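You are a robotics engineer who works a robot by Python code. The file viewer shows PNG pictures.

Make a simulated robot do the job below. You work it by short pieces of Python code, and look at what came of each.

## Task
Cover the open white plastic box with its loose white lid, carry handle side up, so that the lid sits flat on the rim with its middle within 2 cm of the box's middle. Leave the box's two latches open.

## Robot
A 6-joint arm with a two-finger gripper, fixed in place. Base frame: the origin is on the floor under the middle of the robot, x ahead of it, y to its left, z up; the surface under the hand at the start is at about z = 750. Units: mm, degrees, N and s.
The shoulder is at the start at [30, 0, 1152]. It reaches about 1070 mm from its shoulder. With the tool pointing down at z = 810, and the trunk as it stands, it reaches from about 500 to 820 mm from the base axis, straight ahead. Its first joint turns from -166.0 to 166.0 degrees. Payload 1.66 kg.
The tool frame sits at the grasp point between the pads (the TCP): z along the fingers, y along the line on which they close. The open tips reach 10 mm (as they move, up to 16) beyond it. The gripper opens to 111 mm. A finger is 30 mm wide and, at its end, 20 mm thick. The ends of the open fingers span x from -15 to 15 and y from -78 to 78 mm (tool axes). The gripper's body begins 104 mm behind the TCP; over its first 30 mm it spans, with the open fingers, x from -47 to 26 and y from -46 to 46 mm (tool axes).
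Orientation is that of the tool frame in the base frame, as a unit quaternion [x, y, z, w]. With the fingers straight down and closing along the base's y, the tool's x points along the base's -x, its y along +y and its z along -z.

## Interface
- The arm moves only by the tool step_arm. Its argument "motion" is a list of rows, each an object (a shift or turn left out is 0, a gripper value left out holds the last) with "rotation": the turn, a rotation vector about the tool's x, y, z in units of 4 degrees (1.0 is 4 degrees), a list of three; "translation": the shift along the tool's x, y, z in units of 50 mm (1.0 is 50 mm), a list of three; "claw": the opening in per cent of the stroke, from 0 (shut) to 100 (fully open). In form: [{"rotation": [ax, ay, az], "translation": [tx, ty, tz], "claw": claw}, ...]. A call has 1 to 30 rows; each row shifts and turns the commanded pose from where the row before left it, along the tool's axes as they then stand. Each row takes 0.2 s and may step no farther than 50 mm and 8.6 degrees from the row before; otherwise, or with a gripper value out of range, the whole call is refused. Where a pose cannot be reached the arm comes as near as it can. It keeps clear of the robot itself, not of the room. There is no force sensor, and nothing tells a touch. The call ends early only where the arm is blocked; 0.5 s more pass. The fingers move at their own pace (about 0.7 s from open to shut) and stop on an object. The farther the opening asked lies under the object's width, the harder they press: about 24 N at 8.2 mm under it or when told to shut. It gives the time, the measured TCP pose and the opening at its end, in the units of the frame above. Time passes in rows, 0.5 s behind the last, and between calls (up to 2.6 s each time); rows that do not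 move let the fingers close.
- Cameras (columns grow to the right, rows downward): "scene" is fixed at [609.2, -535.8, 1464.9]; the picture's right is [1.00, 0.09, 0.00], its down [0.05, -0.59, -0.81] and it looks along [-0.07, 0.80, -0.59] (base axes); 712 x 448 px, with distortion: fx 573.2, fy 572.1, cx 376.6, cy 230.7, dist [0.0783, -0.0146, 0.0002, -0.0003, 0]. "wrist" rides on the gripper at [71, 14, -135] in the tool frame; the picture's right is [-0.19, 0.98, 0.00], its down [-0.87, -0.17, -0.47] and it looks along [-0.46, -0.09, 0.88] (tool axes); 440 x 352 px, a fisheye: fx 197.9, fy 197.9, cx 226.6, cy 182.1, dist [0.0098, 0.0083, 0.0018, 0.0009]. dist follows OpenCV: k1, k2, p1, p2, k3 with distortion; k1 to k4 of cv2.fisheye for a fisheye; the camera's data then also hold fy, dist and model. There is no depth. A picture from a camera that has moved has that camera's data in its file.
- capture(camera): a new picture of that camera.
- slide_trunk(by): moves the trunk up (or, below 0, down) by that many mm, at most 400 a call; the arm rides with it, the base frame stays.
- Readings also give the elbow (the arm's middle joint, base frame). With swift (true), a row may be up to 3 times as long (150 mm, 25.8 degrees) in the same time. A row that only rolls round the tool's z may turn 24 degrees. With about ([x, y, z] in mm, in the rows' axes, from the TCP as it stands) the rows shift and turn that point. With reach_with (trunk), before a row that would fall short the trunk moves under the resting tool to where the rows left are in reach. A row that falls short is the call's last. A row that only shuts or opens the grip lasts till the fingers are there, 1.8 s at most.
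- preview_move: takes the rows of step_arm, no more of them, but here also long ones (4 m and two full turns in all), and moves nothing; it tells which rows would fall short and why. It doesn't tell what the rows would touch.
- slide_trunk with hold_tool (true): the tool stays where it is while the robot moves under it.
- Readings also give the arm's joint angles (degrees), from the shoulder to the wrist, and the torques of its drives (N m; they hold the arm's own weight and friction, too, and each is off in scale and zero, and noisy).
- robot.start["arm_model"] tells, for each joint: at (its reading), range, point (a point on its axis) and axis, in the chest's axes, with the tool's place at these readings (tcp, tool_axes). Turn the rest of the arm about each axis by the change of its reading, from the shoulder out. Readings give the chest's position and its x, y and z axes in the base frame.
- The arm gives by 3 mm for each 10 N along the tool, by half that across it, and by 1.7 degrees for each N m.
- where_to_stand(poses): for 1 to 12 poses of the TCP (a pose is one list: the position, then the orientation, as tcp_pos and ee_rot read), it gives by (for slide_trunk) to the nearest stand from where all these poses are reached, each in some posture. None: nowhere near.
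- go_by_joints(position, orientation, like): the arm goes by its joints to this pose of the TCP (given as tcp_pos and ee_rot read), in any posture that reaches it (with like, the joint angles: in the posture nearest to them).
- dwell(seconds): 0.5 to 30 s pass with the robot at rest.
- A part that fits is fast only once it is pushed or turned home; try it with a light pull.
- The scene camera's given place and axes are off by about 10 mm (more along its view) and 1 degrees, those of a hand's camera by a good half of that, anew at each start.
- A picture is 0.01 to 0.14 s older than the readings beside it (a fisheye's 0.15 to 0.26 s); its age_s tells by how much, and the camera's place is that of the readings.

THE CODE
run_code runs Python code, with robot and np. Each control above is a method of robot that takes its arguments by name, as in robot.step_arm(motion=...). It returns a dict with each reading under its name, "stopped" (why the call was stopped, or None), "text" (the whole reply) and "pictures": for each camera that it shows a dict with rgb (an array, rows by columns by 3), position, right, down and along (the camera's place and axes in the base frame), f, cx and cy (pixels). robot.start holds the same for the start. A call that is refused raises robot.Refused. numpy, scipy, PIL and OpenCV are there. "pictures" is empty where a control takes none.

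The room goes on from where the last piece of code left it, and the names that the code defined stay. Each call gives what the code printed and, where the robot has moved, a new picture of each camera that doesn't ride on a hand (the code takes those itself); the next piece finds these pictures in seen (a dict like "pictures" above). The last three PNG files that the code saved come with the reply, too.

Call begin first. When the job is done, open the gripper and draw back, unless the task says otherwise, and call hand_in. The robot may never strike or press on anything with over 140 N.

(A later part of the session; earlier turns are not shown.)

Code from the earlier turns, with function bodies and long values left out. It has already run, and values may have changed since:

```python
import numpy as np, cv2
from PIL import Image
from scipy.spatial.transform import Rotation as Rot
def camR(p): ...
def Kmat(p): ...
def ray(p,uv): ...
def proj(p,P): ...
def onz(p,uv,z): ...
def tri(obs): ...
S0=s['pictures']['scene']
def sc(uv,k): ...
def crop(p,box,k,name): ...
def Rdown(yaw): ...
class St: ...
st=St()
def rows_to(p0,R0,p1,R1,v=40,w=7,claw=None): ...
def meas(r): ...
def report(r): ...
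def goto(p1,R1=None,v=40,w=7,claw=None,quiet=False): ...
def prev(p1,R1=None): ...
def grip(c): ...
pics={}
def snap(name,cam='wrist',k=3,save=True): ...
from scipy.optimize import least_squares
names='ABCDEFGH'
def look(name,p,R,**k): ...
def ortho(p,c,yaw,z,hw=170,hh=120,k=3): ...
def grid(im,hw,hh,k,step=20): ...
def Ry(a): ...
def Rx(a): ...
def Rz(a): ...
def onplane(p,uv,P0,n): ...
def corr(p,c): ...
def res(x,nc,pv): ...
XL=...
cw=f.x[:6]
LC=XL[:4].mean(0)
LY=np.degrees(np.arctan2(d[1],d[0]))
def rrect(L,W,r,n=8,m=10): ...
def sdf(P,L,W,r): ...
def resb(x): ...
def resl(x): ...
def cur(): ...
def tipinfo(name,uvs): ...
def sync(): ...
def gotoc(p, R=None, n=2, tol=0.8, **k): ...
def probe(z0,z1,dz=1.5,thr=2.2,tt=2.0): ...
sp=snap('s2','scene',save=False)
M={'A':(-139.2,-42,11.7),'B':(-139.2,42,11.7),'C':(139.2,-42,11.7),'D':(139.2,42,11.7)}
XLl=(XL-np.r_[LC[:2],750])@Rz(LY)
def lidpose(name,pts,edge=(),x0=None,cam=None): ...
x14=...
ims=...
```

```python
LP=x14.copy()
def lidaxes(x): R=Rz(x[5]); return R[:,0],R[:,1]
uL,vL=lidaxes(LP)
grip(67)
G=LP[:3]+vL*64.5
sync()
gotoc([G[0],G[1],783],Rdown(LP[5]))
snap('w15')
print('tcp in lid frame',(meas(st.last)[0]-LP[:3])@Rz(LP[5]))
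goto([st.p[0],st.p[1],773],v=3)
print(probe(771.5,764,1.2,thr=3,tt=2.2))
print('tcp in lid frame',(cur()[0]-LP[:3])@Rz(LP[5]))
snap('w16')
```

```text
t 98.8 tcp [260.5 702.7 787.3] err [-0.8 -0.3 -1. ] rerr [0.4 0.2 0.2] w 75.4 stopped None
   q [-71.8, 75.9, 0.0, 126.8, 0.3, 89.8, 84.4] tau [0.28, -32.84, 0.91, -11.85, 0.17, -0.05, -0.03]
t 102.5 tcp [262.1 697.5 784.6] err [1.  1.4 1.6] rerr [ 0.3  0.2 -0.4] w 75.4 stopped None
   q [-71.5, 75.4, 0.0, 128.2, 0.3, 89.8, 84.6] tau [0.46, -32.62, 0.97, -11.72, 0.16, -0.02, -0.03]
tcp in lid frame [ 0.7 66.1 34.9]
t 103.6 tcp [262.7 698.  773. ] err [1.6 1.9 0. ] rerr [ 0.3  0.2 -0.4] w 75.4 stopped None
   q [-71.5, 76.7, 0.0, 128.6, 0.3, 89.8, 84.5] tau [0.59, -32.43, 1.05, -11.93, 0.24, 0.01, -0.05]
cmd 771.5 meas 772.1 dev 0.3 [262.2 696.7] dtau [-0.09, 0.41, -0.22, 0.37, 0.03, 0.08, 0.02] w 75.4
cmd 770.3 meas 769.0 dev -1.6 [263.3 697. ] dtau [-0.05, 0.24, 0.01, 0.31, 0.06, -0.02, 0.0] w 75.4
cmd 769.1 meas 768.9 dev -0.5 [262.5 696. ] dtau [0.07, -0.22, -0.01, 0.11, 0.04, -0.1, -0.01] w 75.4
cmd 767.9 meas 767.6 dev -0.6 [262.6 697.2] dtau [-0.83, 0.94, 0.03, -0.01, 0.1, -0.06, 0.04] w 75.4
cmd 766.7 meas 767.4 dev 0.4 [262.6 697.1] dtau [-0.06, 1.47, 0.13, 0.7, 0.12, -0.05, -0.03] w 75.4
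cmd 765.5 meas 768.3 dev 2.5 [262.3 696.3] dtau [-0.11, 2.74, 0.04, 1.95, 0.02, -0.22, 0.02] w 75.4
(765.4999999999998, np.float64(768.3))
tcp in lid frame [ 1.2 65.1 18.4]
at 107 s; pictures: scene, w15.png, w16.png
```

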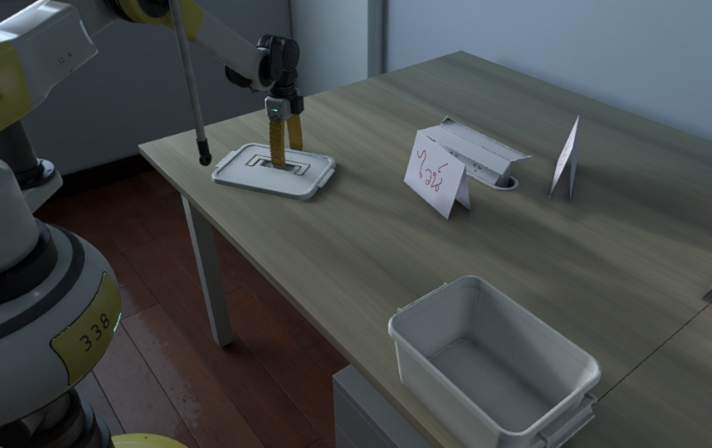

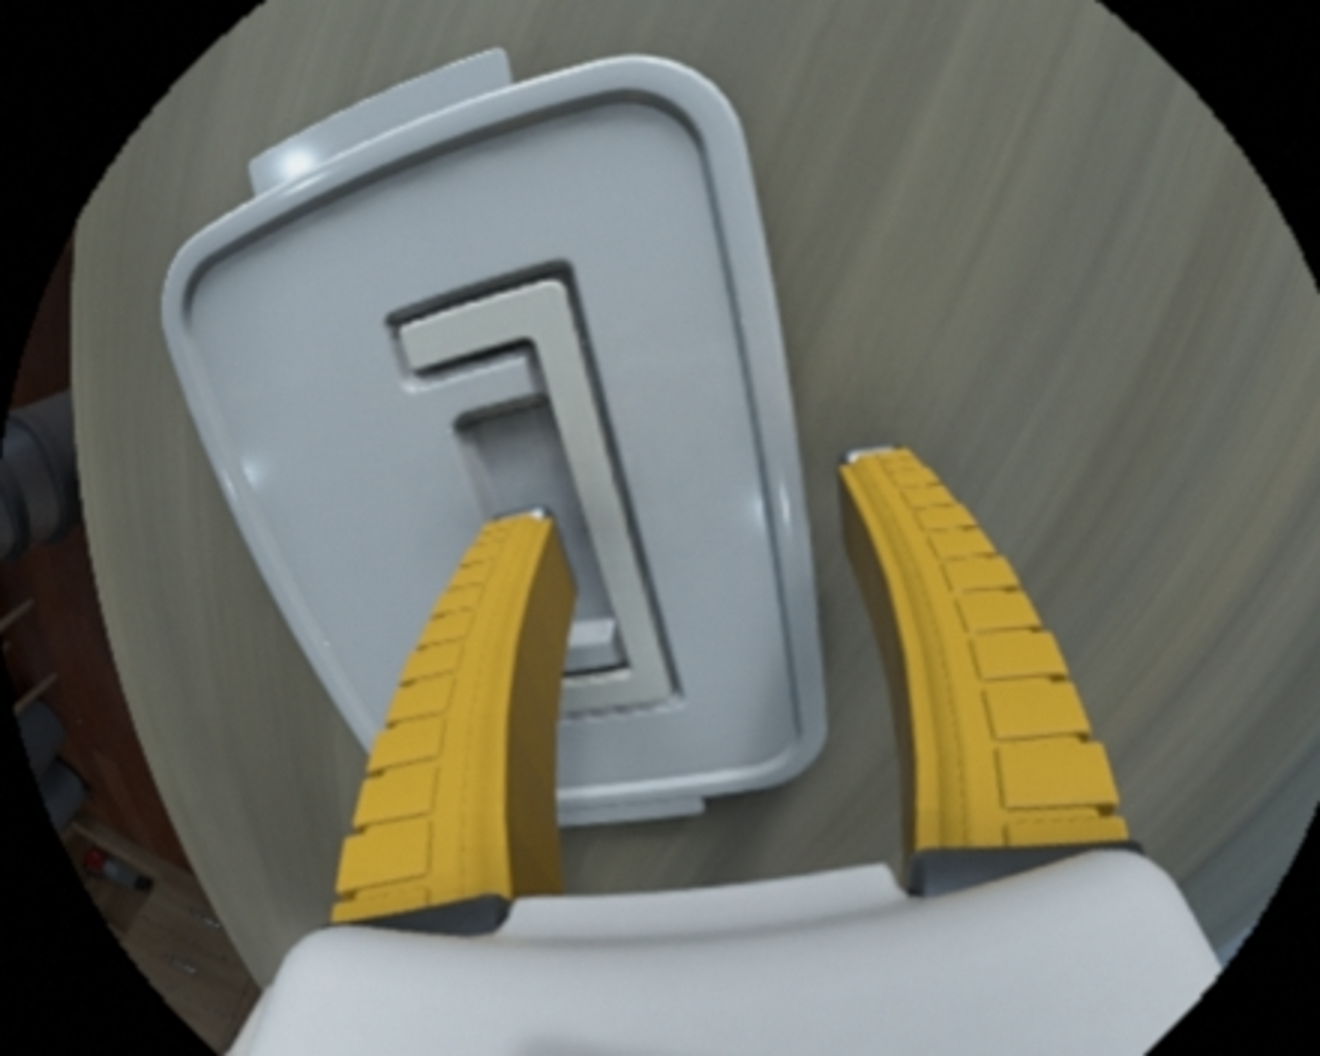

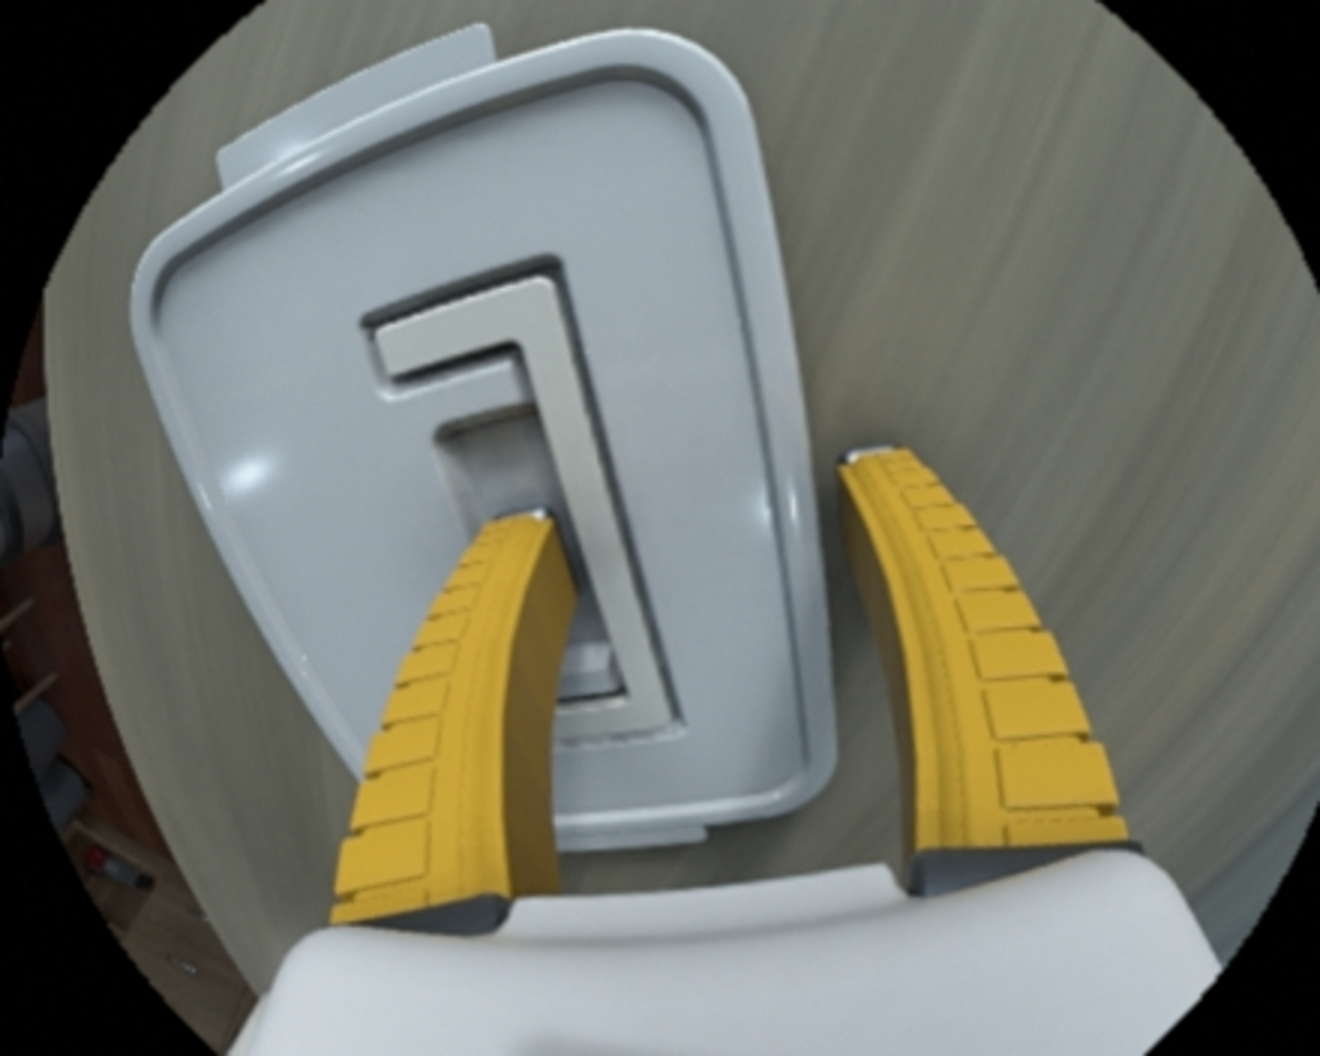

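```python
for c in (60,57,54):
    grip(c); cur(); report(st.last)
snap('w17')
def tips(keys,name='b.png'):
    ims=[Image.fromarray(pics[k]['rgb']).crop((150,135,320,215)).resize((1020,480),Image.BICUBIC) for k in keys]
    Image.fromarray(np.vstack([np.array(i) for i in ims])).save(name)
tips(['w16','w17','w12'])
```

```text
t 108.1 tcp [262.2 696.7 768.6] err [1.1 0.6 3.1] rerr [-0.3  0.6 -0.2] w 68.2 stopped None
   q [-71.4, 77.7, 0.0, 128.4, 0.4, 90.4, 84.5] tau [0.1, -30.35, 0.89, -9.89, 0.32, -0.49, 0.03]
t 108.6 tcp [262.2 696.7 768.6] err [1.1 0.6 3.1] rerr [-0.3  0.6 -0.2] w 68.2 stopped None
   q [-71.4, 77.7, 0.0, 128.4, 0.3, 90.4, 84.5] tau [0.1, -30.57, 0.82, -9.9, 0.27, -0.39, 0.01]
t 109.4 tcp [262.  697.2 769.1] err [0.9 1.1 3.6] rerr [-0.3  0.2 -0.4] w 65.0 stopped None
   q [-71.5, 77.7, 0.0, 128.3, 0.1, 90.4, 84.6] tau [0.19, -30.08, 0.87, -9.52, 0.51, -0.4, -0.06]
t 109.9 tcp [262.  697.3 768.9] err [0.9 1.2 3.4] rerr [-0.2  0.4 -0.4] w 65.0 stopped None
   q [-71.5, 77.6, 0.0, 128.4, 0.1, 90.3, 84.6] tau [0.44, -30.76, 1.01, -8.93, 0.16, 0.08, -0.05]
t 110.9 tcp [262.  697.1 769. ] err [0.9 1.  3.5] rerr [-0.2  0.5 -0.2] w 63.5 stopped None
   q [-71.4, 77.6, 0.0, 128.4, 0.3, 90.4, 84.5] tau [0.44, -30.39, 0.92, -9.55, 0.24, -0.02, -0.04]
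t 111.5 tcp [262.  697.1 769. ] err [0.9 1.  3.5] rerr [-0.2  0.5 -0.2] w 63.5 stopped None
   q [-71.4, 77.6, 0.0, 128.4, 0.3, 90.4, 84.5] tau [0.22, -30.75, 0.84, -9.65, 0.23, -0.02, -0.04]
at 111 s; pictures: scene, w17.png, b.png
```

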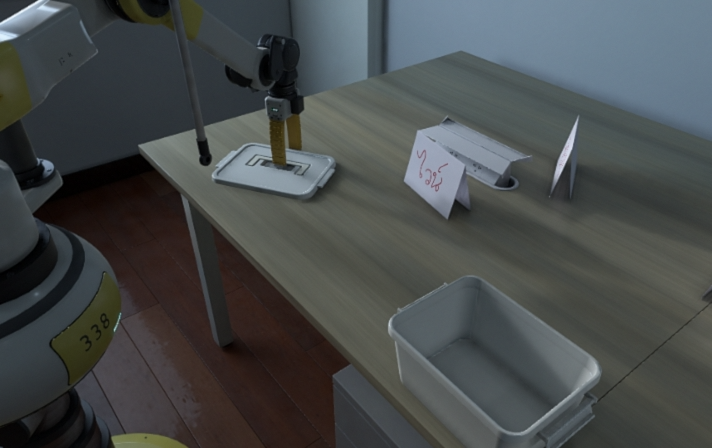

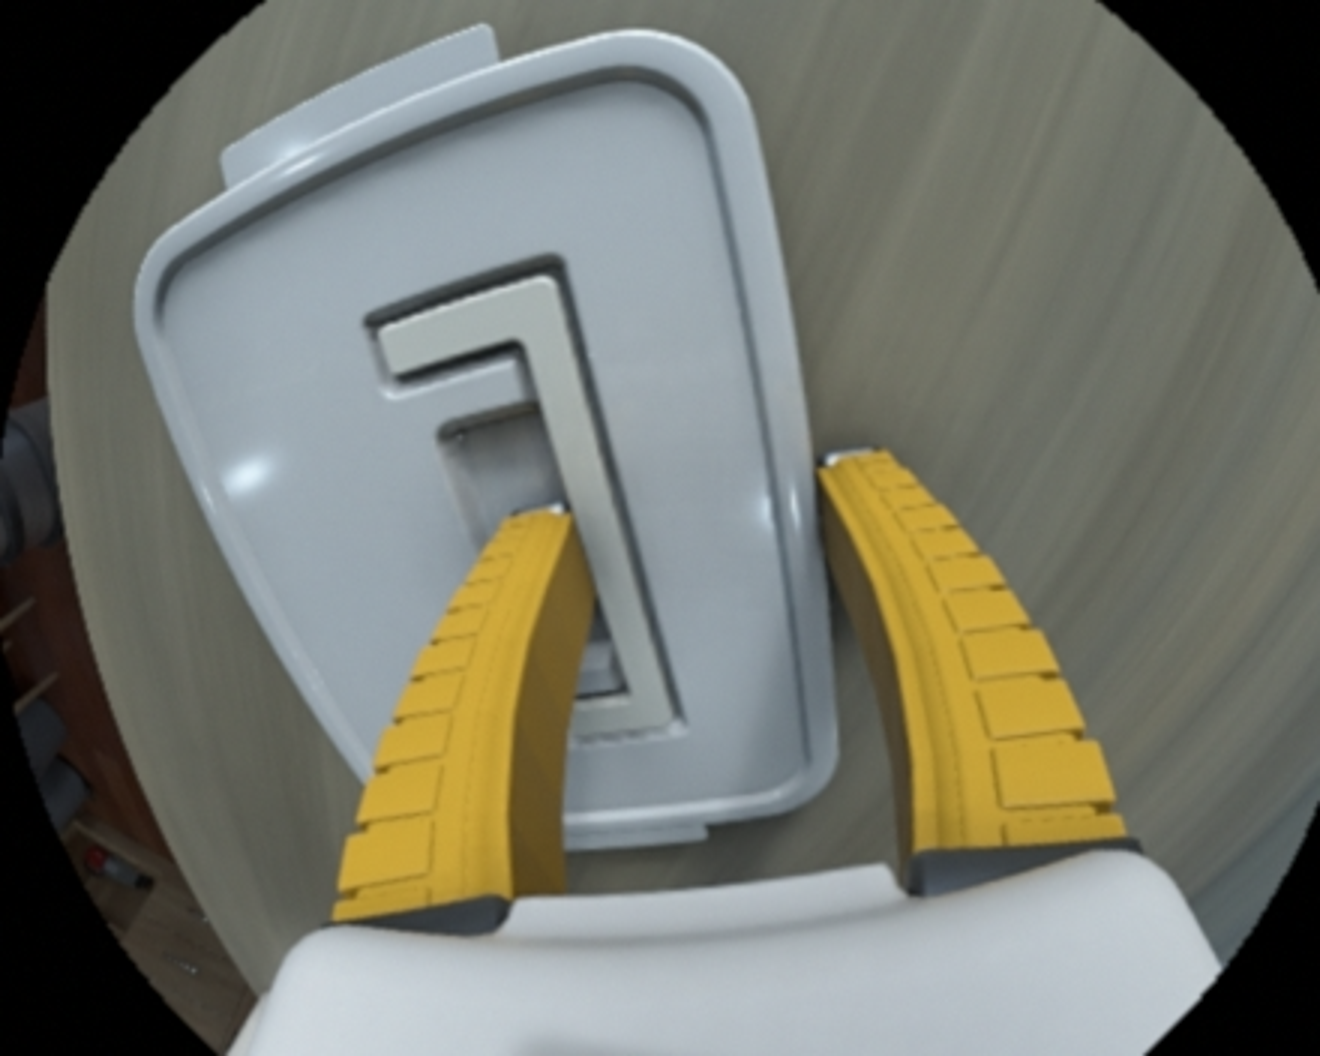

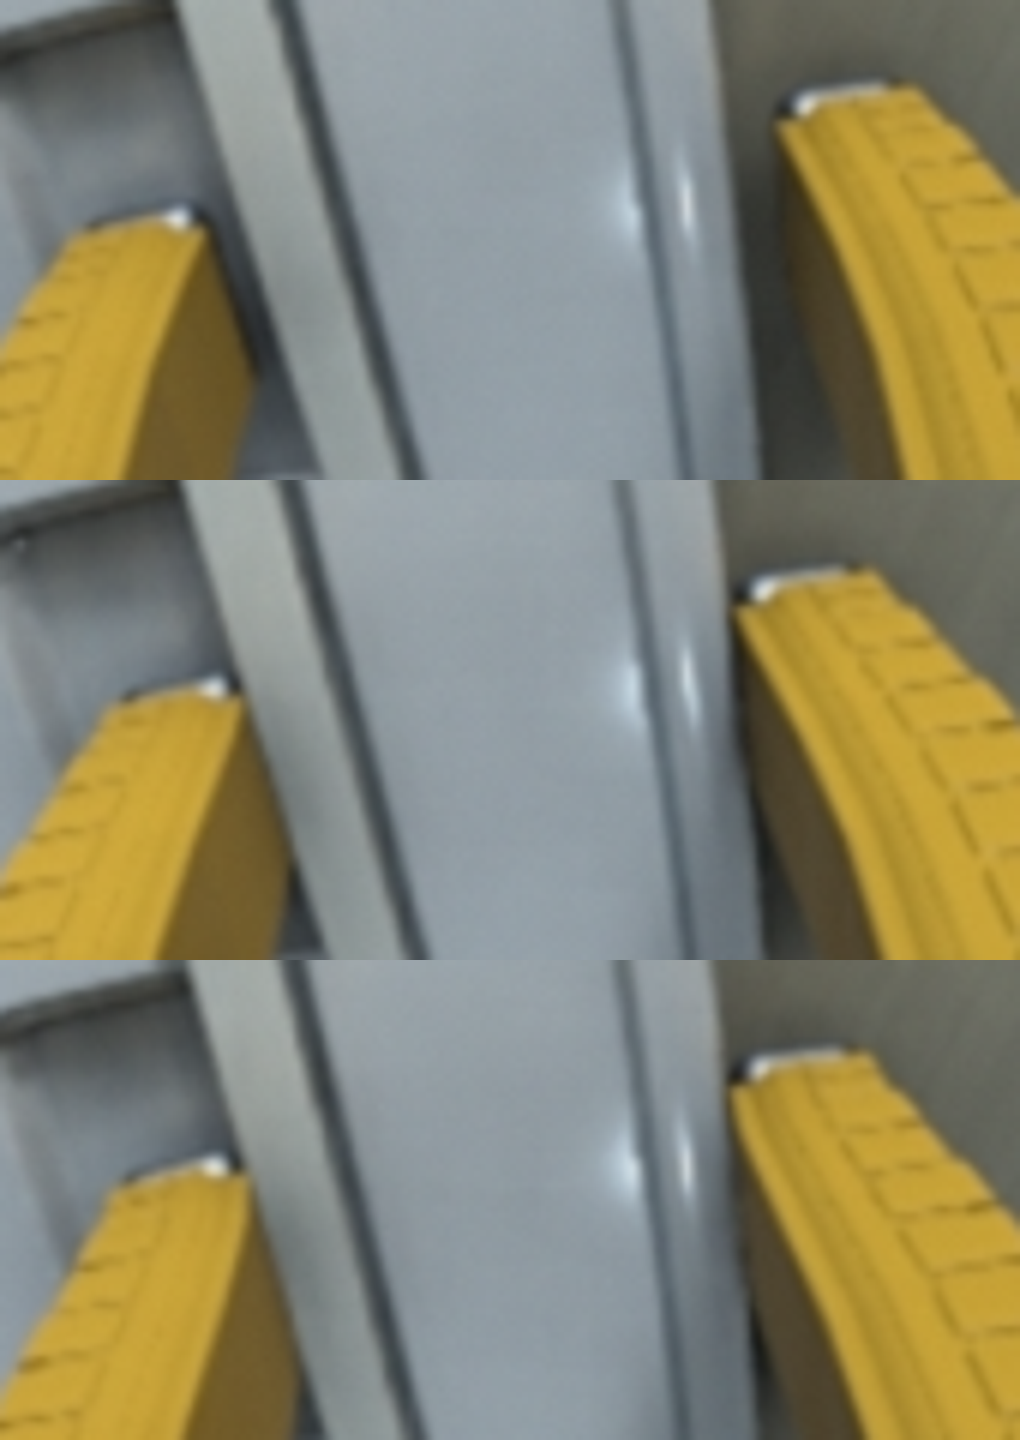

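```python
x17=lidpose('w17',dict(A=(221,153),B=(490,24),D=(708,838),E=(552,277),F=(675,723),G=(379,329)),[(134,300),(196,480),(297,680),(640,29),(750,105),(808,400),(837,750)],x0=LP)
def TR(x): return x[:3],Rz(x[5])@Ry(x[4])@Rx(x[3])
def toolpose(p):  # nominal tool pose from picture's camera data
    Rc=camR(p); return p['position']-(Rc@RCT.T)@PCT, Rc@RCT.T
_p,_R=meas(st.last); RCT=_R.T@camR(pics['w17']); PCT=_R.T@(pics['w17']['position']-_p)
def texture(name,x):
    q=corr(pics[name],cw); t,R=TR(x)
    g=cv2.cvtColor(q['rgb'],cv2.COLOR_RGB2GRAY).astype(np.float32)
    yy,xx=np.mgrid[0:352,0:440]; uv=np.c_[xx.ravel(),yy.ravel()]
    P=(onplane(q,uv,t+R@[0,0,10.3],R[:,2])-t)@R
    sd=sdf(P[:,:2],255.4,192.5,29.3)
    tab=(np.abs(P[:,0])<141.5)&(np.abs(P[:,1])<44.5)
    rimz=sd>-13
    P2=(onplane(q,uv,t+R@[0,0,12.5],R[:,2])-t)@R
    P[rimz]=P2[rimz]
    rgb=q['rgb'].astype(int); yel=(rgb[...,0]-rgb[...,2]>25).astype(np.uint8); yel=cv2.dilate(yel,np.ones((11,11),np.uint8)).ravel()>0
    gs=cv2.GaussianBlur(g,(0,0),0.8); hp=gs-cv2.GaussianBlur(g,(0,0),4)
    gm=np.hypot(*np.gradient(gs)); gm=cv2.dilate(gm,np.ones((3,3),np.uint8)).ravel()
    d=ray(q,uv)@R[:,2]
    m=((sd<2.5)|tab)&~yel&(gm>4)&(d<0)&(yy.ravel()<290)
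    return P[m],hp.ravel()[m]
from scipy.ndimage import map_coordinates
def track(name,x0,tex=None,quiet=False):
    P,val=TEX if tex is None else tex
    q=corr(pics[name],cw)
    g=cv2.cvtColor(q['rgb'],cv2.COLOR_RGB2GRAY).astype(np.float32)
    x=np.array(x0,float)
    hp0=cv2.GaussianBlur(g,(0,0),0.8)-cv2.GaussianBlur(g,(0,0),4)
    for sg in (2,1,0):
        hp=cv2.GaussianBlur(hp0,(0,0),sg) if sg else hp0
        def rs(d):
            t,R=TR(x+d); uv=proj(q,t+P@R.T)
            v=map_coordinates(hp,[uv[:,1],uv[:,0]],order=1,mode='nearest')
            return v/v.std()-val/val.std()
        f=least_squares(rs,np.zeros(6),jac=lambda d:np.array([(rs(d+e*0.1)-rs(d-e*0.1))/0.2 for e in np.eye(6)]).T,loss='soft_l1',f_scale=0.5,max_nfev=30)
        x=x+f.x
    tp,tR=toolpose(pics[name]); t,R=TR(x)
    rel=tR.T@(t-tp); rr=Rot.from_matrix(np.diag([-1,1,-1.])@tR.T@R).as_rotvec(degrees=True)
    if not quiet: print(name,'lid',x,'in tool',rel,rr,'rms %.2f'%np.sqrt(np.mean(f.fun**2)))
    return x,rel,tR.T@R
def guess(name,rel,Rrel):
    tp,tR=toolpose(pics[name]); e=Rot.from_matrix(tR@Rrel).as_euler('xyz',degrees=True); return np.r_[tp+tR@rel,e]
TEX=texture('w17',x17); print(len(TEX[1]))
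x,rel,Rrel=track('w17',x17)
def check(name,save=False):
    global x,rel,Rrel
    cur(); snap(name,save=save); x,rel,Rrel=track(name,guess(name,rel,Rrel)); print('    w',st.last['width'],'t',st.last['time'])
goto(st.p+[0,0,7],v=2); check('w18')
goto(st.p+[0,0,6],v=2); check('w19',True)
sp=snap('s2','scene',save=False); crop(sp,(200,100,350,210),8,'a.png')
```

```text
w17 [248.7 635.1 749.6   0.    0.5 -12.7] rms 0.42
17620
w17 lid [248.7 635.1 749.6   0.    0.5 -12.7] in tool [ -1.1 -63.3  19.7] [0.3 0.1 0.3] rms 0.00
t 112.7 tcp [262.2 697.  771.9] err [ 1.1  0.9 -0.6] rerr [ 0.3  0.3 -0.2] w 63.5 stopped None
   q [-71.4, 76.6, 0.0, 128.8, 0.4, 89.8, 84.5] tau [0.33, -32.81, 0.96, -11.68, 0.2, 0.03, -0.03]
w18 lid [247.6 635.  752.6   1.6   0.5 -12.8] in tool [ -1.1 -63.2  21.1] [1.3 0.  0.3] rms 0.16
    w 63.5 t 113.3
t 114.2 tcp [263.1 697.6 778.4] err [ 2.   1.5 -0.1] rerr [ 0.4  0.3 -0.2] w 63.5 stopped None
   q [-71.4, 75.9, 0.0, 128.4, 0.5, 89.8, 84.5] tau [0.43, -32.77, 0.72, -12.17, 0.16, 0.09, 0.0]
w19 lid [247.  635.1 755.6   3.    0.7 -12.9] in tool [ -1.1 -62.9  23.1] [2.8 0.1 0.2] rms 0.25
    w 63.5 t 114.7
at 115 s; pictures: scene, w19.png, a.png
```

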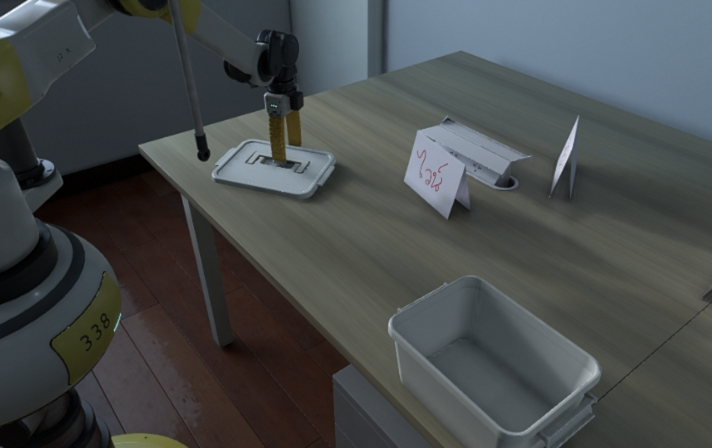

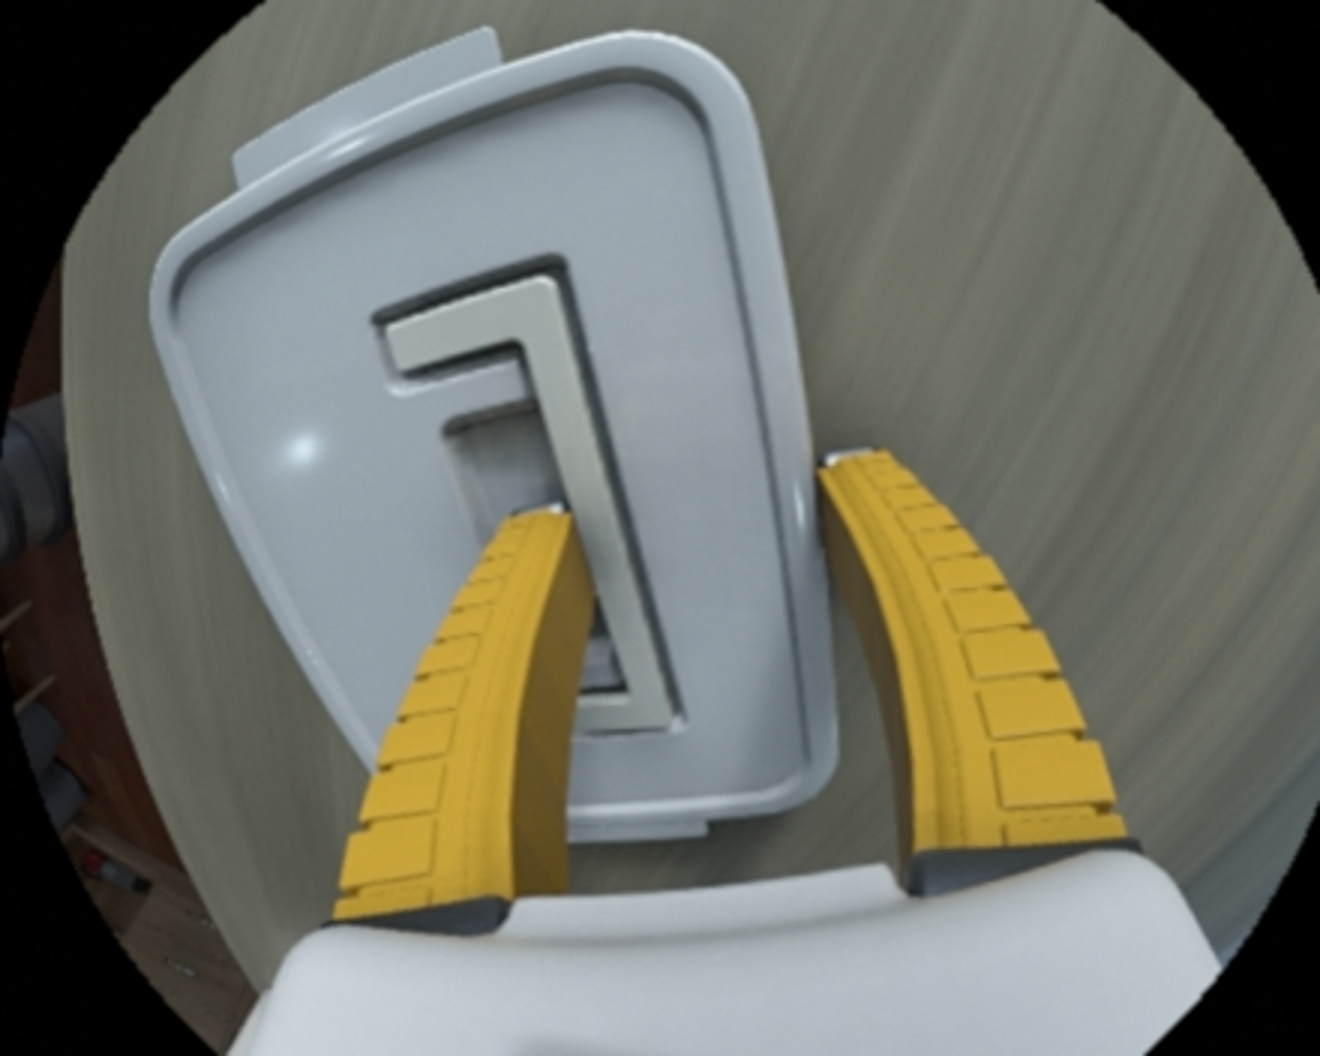

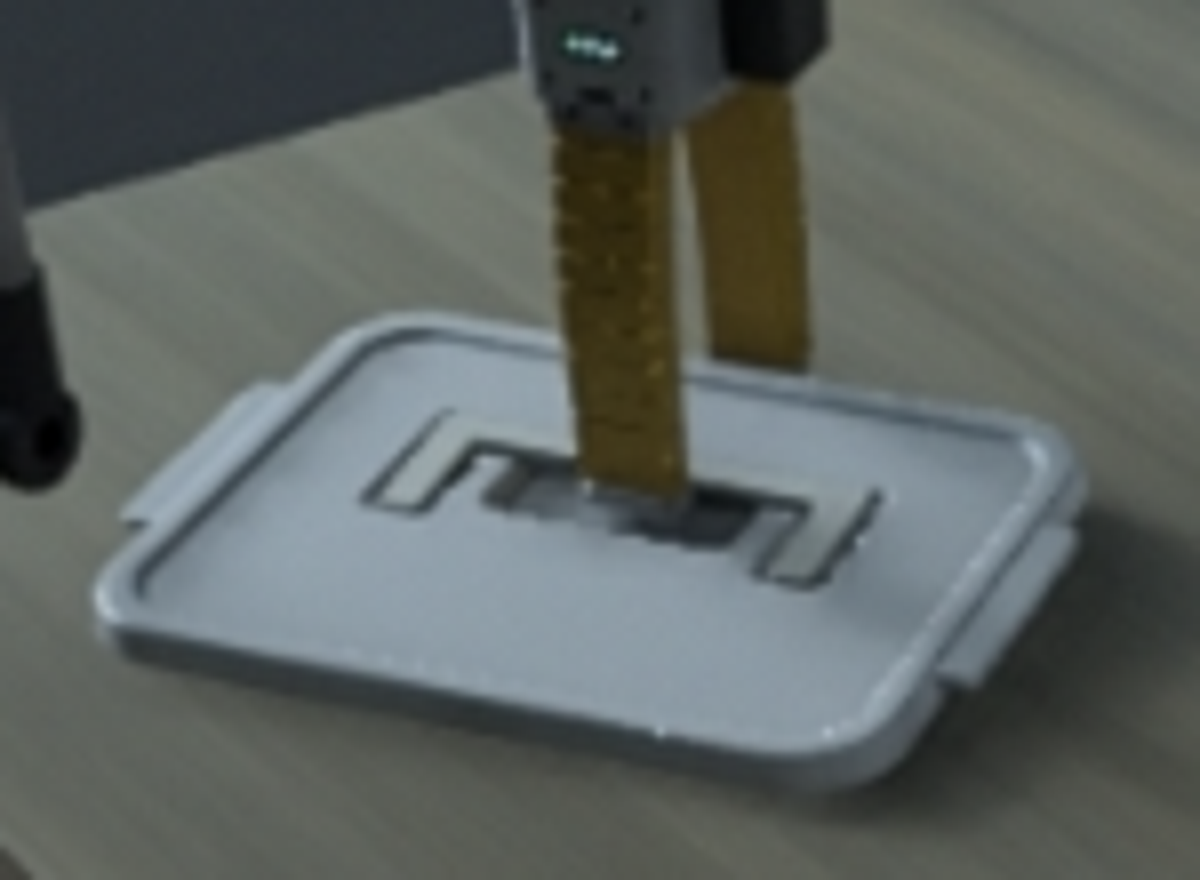

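```python
def lowedge(x):
    t,R=TR(x); return (t+R@[0,-96,0])[2],(t+R@[0,96,0])[2]
for i in range(3):
    goto(st.p+[0,0,5],v=1.7,quiet=True); check('w2%d'%i,i==2); print('   edges',np.round(lowedge(x),1))
    if st.last['width']<61.5: break
sp=snap('s2','scene',save=False); crop(sp,(200,100,350,210),8,'a.png')
```

```text
w20 lid [248.  633.1 750.6   0.    0.5 -12.8] in tool [ -2.  -63.8  34.9] [-0.2  0.   0.1] rms 0.19
    w 60.6 t 116.7
   edges [750.6 750.6]
at 117 s; pictures: scene, a.png
```

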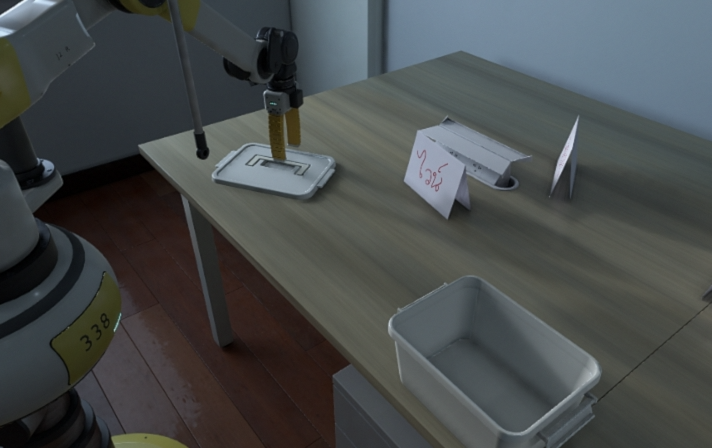

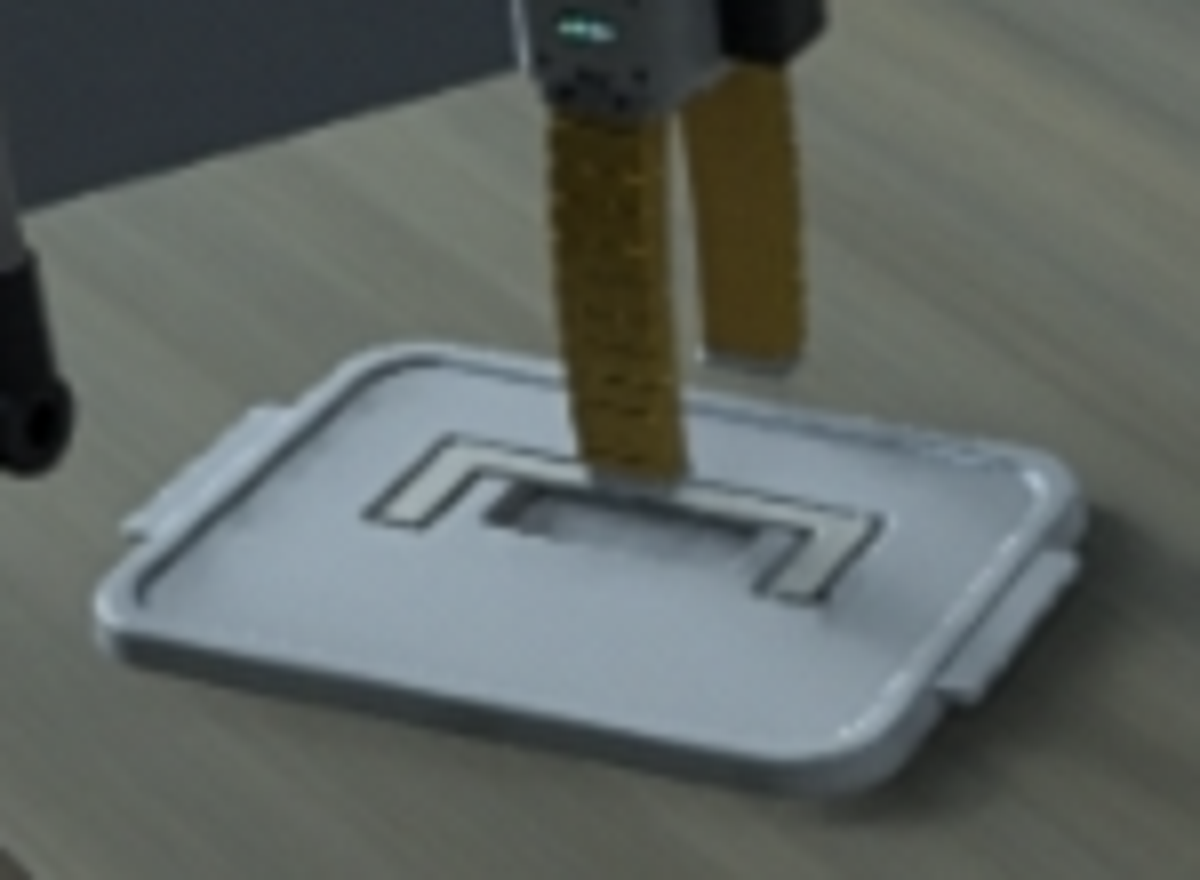

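```python
LP=x.copy()
sync()
goto(st.p+[0,0,60],v=20)
goto([270,660,1000],Rdown(0))
goto([560,380,1080],Rdown(30))
goto([650,0,1150],Rdown(90))
zt=S0['down']; xt=-S0['along']; Rv=np.array([xt,np.cross(zt,xt),zt]).T
Rv=Rot.from_matrix(Rv).as_matrix()
Pv=S0['position']+S0['along']*370+S0['down']*30
print(Pv); prev(Pv,Rv)
```

```text
t 118.2 tcp [261.  698.2 843. ] err [-0.5  0.8 -0.6] rerr [0. 0. 0.] w 60.6 stopped None
   q [-71.5, 68.9, 0.0, 124.2, 0.4, 89.9, 84.5] tau [0.33, -31.92, 0.73, -11.79, 0.12, -0.06, 0.01]
t 119.7 tcp [ 270.   659.8 1001.6] err [ 0.  -0.2  1.6] rerr [0.  0.  0.1] w 60.6 stopped None
   q [-70.0, 49.9, 0.0, 114.4, -0.1, 89.9, 69.8] tau [0.76, -28.83, 1.02, -13.16, 0.03, 0.08, -0.02]
t 122.3 tcp [ 561.1  379.8 1082.3] err [ 1.1 -0.2  2.3] rerr [ 0.2  0.2 -0.1] w 60.6 stopped None
   q [-35.4, 37.6, 0.0, 109.8, 0.3, 90.1, 5.5] tau [0.15, -26.63, 0.83, -13.51, 0.02, 0.02, 0.03]
t 124.7 tcp [ 648.8    0.8 1152.8] err [-1.2  0.8  2.8] rerr [-0.  -0.2  0.2] w 60.6 stopped None
   q [0.0, 29.1, 0.0, 102.8, 0.0, 89.9, -90.3] tau [0.77, -23.84, 1.03, -13.84, 0.05, -0.08, -0.01]
[ 584.2 -255.9 1222.4]
every row is in reach
at 125 s; pictures: scene
```

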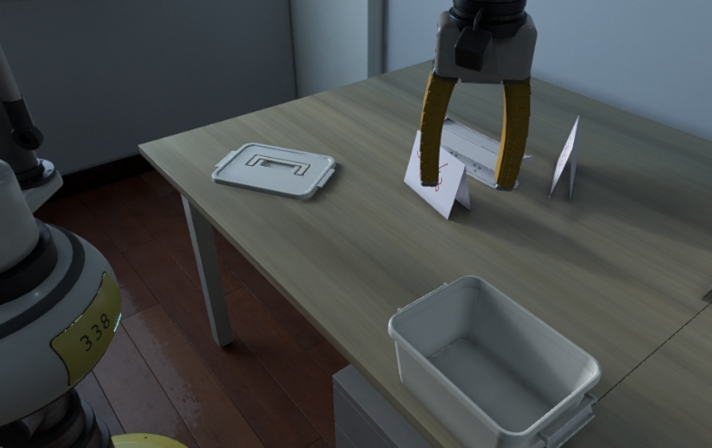

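```python
goto(Pv,Rv)
ims=[]
for c in (100,72,57,40,22,10,0):
    grip(c); pm,Rm=cur(); sp=snap('f%d'%c,'scene',save=False)
    k=5;yy=np.arange(-90,90,1/k);zz=np.arange(-45,30,1/k);Y,Z=np.meshgrid(yy,zz)
    P=pm+np.stack([np.full_like(Y,13),-Y,Z],-1).reshape(-1,3)@Rm.T
    uv=proj(sp,P).reshape(*Y.shape,2).astype(np.float32)
    im=cv2.remap(sp['rgb'],uv[...,0],uv[...,1],cv2.INTER_CUBIC)
    im=np.clip(im.astype(float)*1.6,0,255).astype(np.uint8)
    for y in range(-80,90,10):
        for z in range(-40,30,10): cv2.circle(im,(int((y+90)*k),int((z+45)*k)),1,(255,0,0),-1)
    cv2.putText(im,'%d w=%.1f'%(c,st.last['width']),(5,20),0,0.7,(255,255,255),2)
    ims.append(im)
ims.append(np.zeros_like(im))
Image.fromarray(np.vstack([np.hstack(ims[i:i+2]) for i in range(0,8,2)])).save('a.png')
```

```text
t 126.5 tcp [ 585.5 -254.3 1226.2] err [1.3 1.6 3.8] rerr [ 0.1 -0.1 -0. ] w 60.6 stopped None
   q [11.3, 18.2, 0.0, 103.5, -34.9, 80.3, -103.3] tau [0.2, -19.93, 1.09, -14.08, -0.84, -0.14, -0.03]
t 127.6 tcp [ 585.6 -254.8 1226.3] err [1.4 1.1 3.9] rerr [ 0.  -0.1 -0.1] w 110.7 stopped None
   q [11.3, 18.2, 0.0, 103.5, -35.1, 80.3, -103.3] tau [0.32, -19.83, 0.8, -13.67, -0.83, -0.21, -0.01]
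t 129.1 tcp [ 585.6 -254.8 1226.3] err [1.4 1.1 3.9] rerr [ 0.  -0.1 -0.1] w 80.4 stopped None
   q [11.3, 18.2, 0.0, 103.5, -35.1, 80.3, -103.3] tau [0.46, -20.05, 0.87, -13.87, -0.82, -0.23, -0.01]
t 130.4 tcp [ 585.6 -254.8 1226.3] err [1.4 1.1 3.9] rerr [ 0.  -0.1 -0.1] w 63.9 stopped None
   q [11.3, 18.2, 0.0, 103.5, -35.1, 80.3, -103.3] tau [0.15, -20.09, 0.92, -14.1, -0.8, -0.21, -0.03]
t 131.7 tcp [ 585.6 -254.8 1226.3] err [1.4 1.1 3.9] rerr [ 0.  -0.1 -0.1] w 44.4 stopped None
   q [11.3, 18.2, 0.0, 103.5, -35.1, 80.3, -103.3] tau [0.48, -19.87, 0.98, -14.24, -0.81, -0.27, -0.01]
t 133.1 tcp [ 585.6 -254.8 1226.3] err [1.4 1.1 3.9] rerr [ 0.  -0.1 -0.1] w 25.9 stopped None
   q [11.3, 18.2, 0.0, 103.5, -35.1, 80.3, -103.3] tau [0.41, -20.44, 0.99, -14.18, -0.82, -0.19, 0.0]
t 134.3 tcp [ 585.6 -254.8 1226.3] err [1.4 1.1 3.9] rerr [ 0.  -0.1 -0.1] w 11.8 stopped None
   q [11.3, 18.2, 0.0, 103.5, -35.1, 80.3, -103.3] tau [0.41, -19.96, 1.01, -14.09, -0.86, -0.24, -0.03]
t 135.6 tcp [ 585.6 -254.8 1226.3] err [1.4 1.1 3.9] rerr [ 0.  -0.1 -0.1] w 0.0 stopped None
   q [11.3, 18.2, 0.0, 103.5, -35.1, 80.3, -103.3] tau [0.49, -19.78, 0.82, -14.16, -0.81, -0.18, -0.02]
at 136 s; pictures: scene, a.png
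```

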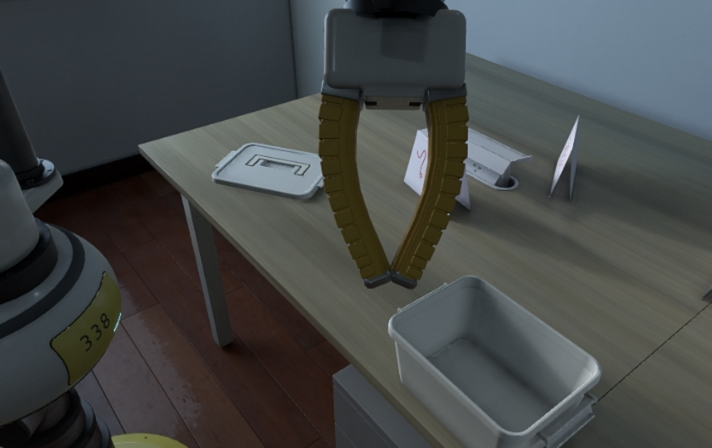

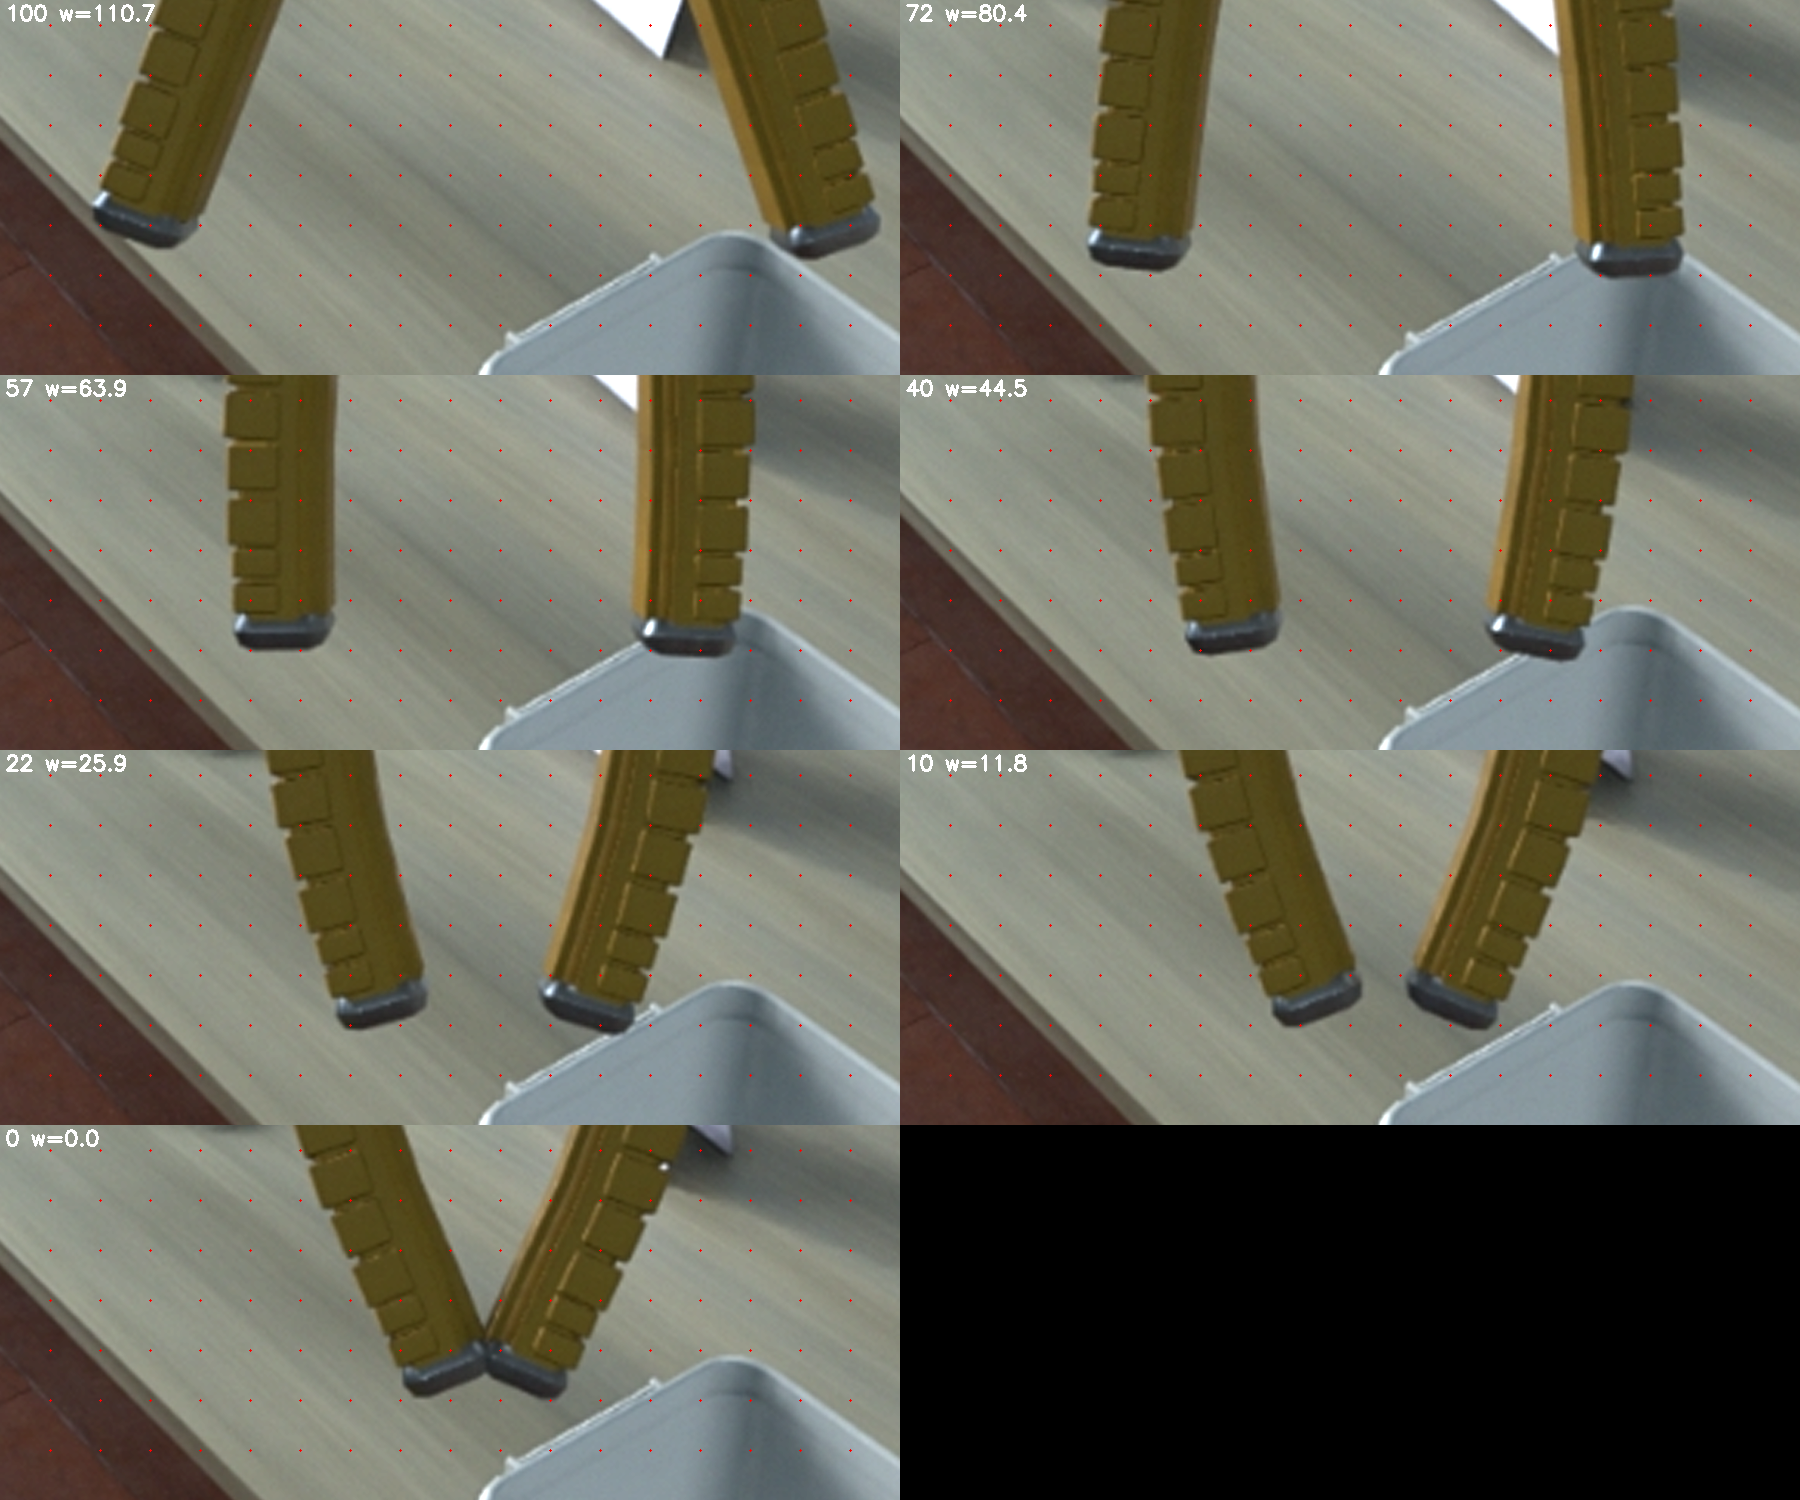

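```python
grip(67)
goto([650,0,1150],Rdown(90))
goto([560,380,1080],Rdown(30))
goto([270,670,980],Rdown(LP[5]))
uL,vL=lidaxes(LP)
def tipc(w):  # innermost point of the -y finger in the tool frame
    return np.array([0,-(w/2-1),np.interp(w,[0,12,26,44,64,80,111],[6,8,9.5,10.5,10.2,9.5,5])])
def Rroll(yaw,rho): return Rdown(yaw)@Rx(-rho)
print(Rroll(LP[5],10)[:,2],vL)
def pose_for(c,rho,w,yaw):
    R=Rroll(yaw,rho); return c-R@tipc(w),R
def Lpt(u,v,z,x=None):
    x=LP if x is None else x
    return np.r_[x[:2],0]+Rz(x[5])@[u,v,0]+[0,0,z]
p,R=pose_for(Lpt(0,27,800),6,75.4,LP[5])
goto(p,R)
p,R=pose_for(Lpt(0,27,772),6,75.4,LP[5])
gotoc(p,R,v=15)
snap('w21')
x,_,_=track('w21',LP)
```

```text
t 137.1 tcp [ 585.6 -254.8 1226.3] err [1.4 1.1 3.9] rerr [ 0.  -0.1 -0.1] w 75.1 stopped None
   q [11.3, 18.2, 0.0, 103.5, -35.1, 80.3, -103.3] tau [0.58, -19.98, 0.85, -14.05, -0.81, -0.23, -0.03]
t 139.0 tcp [ 648.9    0.  1155.5] err [-1.1  0.   5.5] rerr [-0.6  0.1  0.2] w 75.1 stopped None
   q [-0.2, 28.9, 0.0, 102.5, -0.5, 90.1, -89.8] tau [0.45, -24.08, 0.75, -13.7, 0.07, -0.06, 0.01]
t 141.6 tcp [ 559.7  381.  1083. ] err [-0.3  1.   3. ] rerr [-0.3 -0.3 -0.2] w 75.1 stopped None
   q [-35.9, 37.3, 0.0, 109.9, -0.3, 89.9, 6.1] tau [-0.06, -26.16, 0.88, -13.72, 0.16, -0.09, -0.04]
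t 144.2 tcp [268.7 672.2 980.6] err [-1.3  2.2  0.6] rerr [-0.2 -0.1  0.2] w 75.1 stopped None
   q [-70.5, 53.1, 0.0, 115.2, -0.1, 90.2, 83.2] tau [0.62, -30.66, 1.0, -13.08, 0.12, -0.02, -0.02]
[ 0.   0.2 -1. ] [0.2 1.  0. ]
t 145.8 tcp [261.5 692.1 813.9] err [-0.4 -2.   0.4] rerr [-0.  -0.2  0. ] w 75.1 stopped None
   q [-71.3, 67.9, 0.0, 131.9, 0.4, 83.9, 84.1] tau [-0.12, -30.2, 0.89, -11.77, 0.27, -0.16, 0.0]
t 149.1 tcp [261.8 692.3 784.9] err [-0.1 -1.8 -0.6] rerr [ 0.2 -0.   0. ] w 75.1 stopped None
   q [-71.3, 71.4, 0.0, 133.8, 0.7, 83.7, 84.0] tau [0.16, -31.1, 1.03, -11.16, 0.11, -0.15, -0.03]
w21 lid [247.4 634.  750.2  -0.1   0.3 -12.8] in tool [ -0.  -64.   28.6] [-6.4  0.4 -0. ] rms 0.22
at 149 s; pictures: scene, w21.png
```

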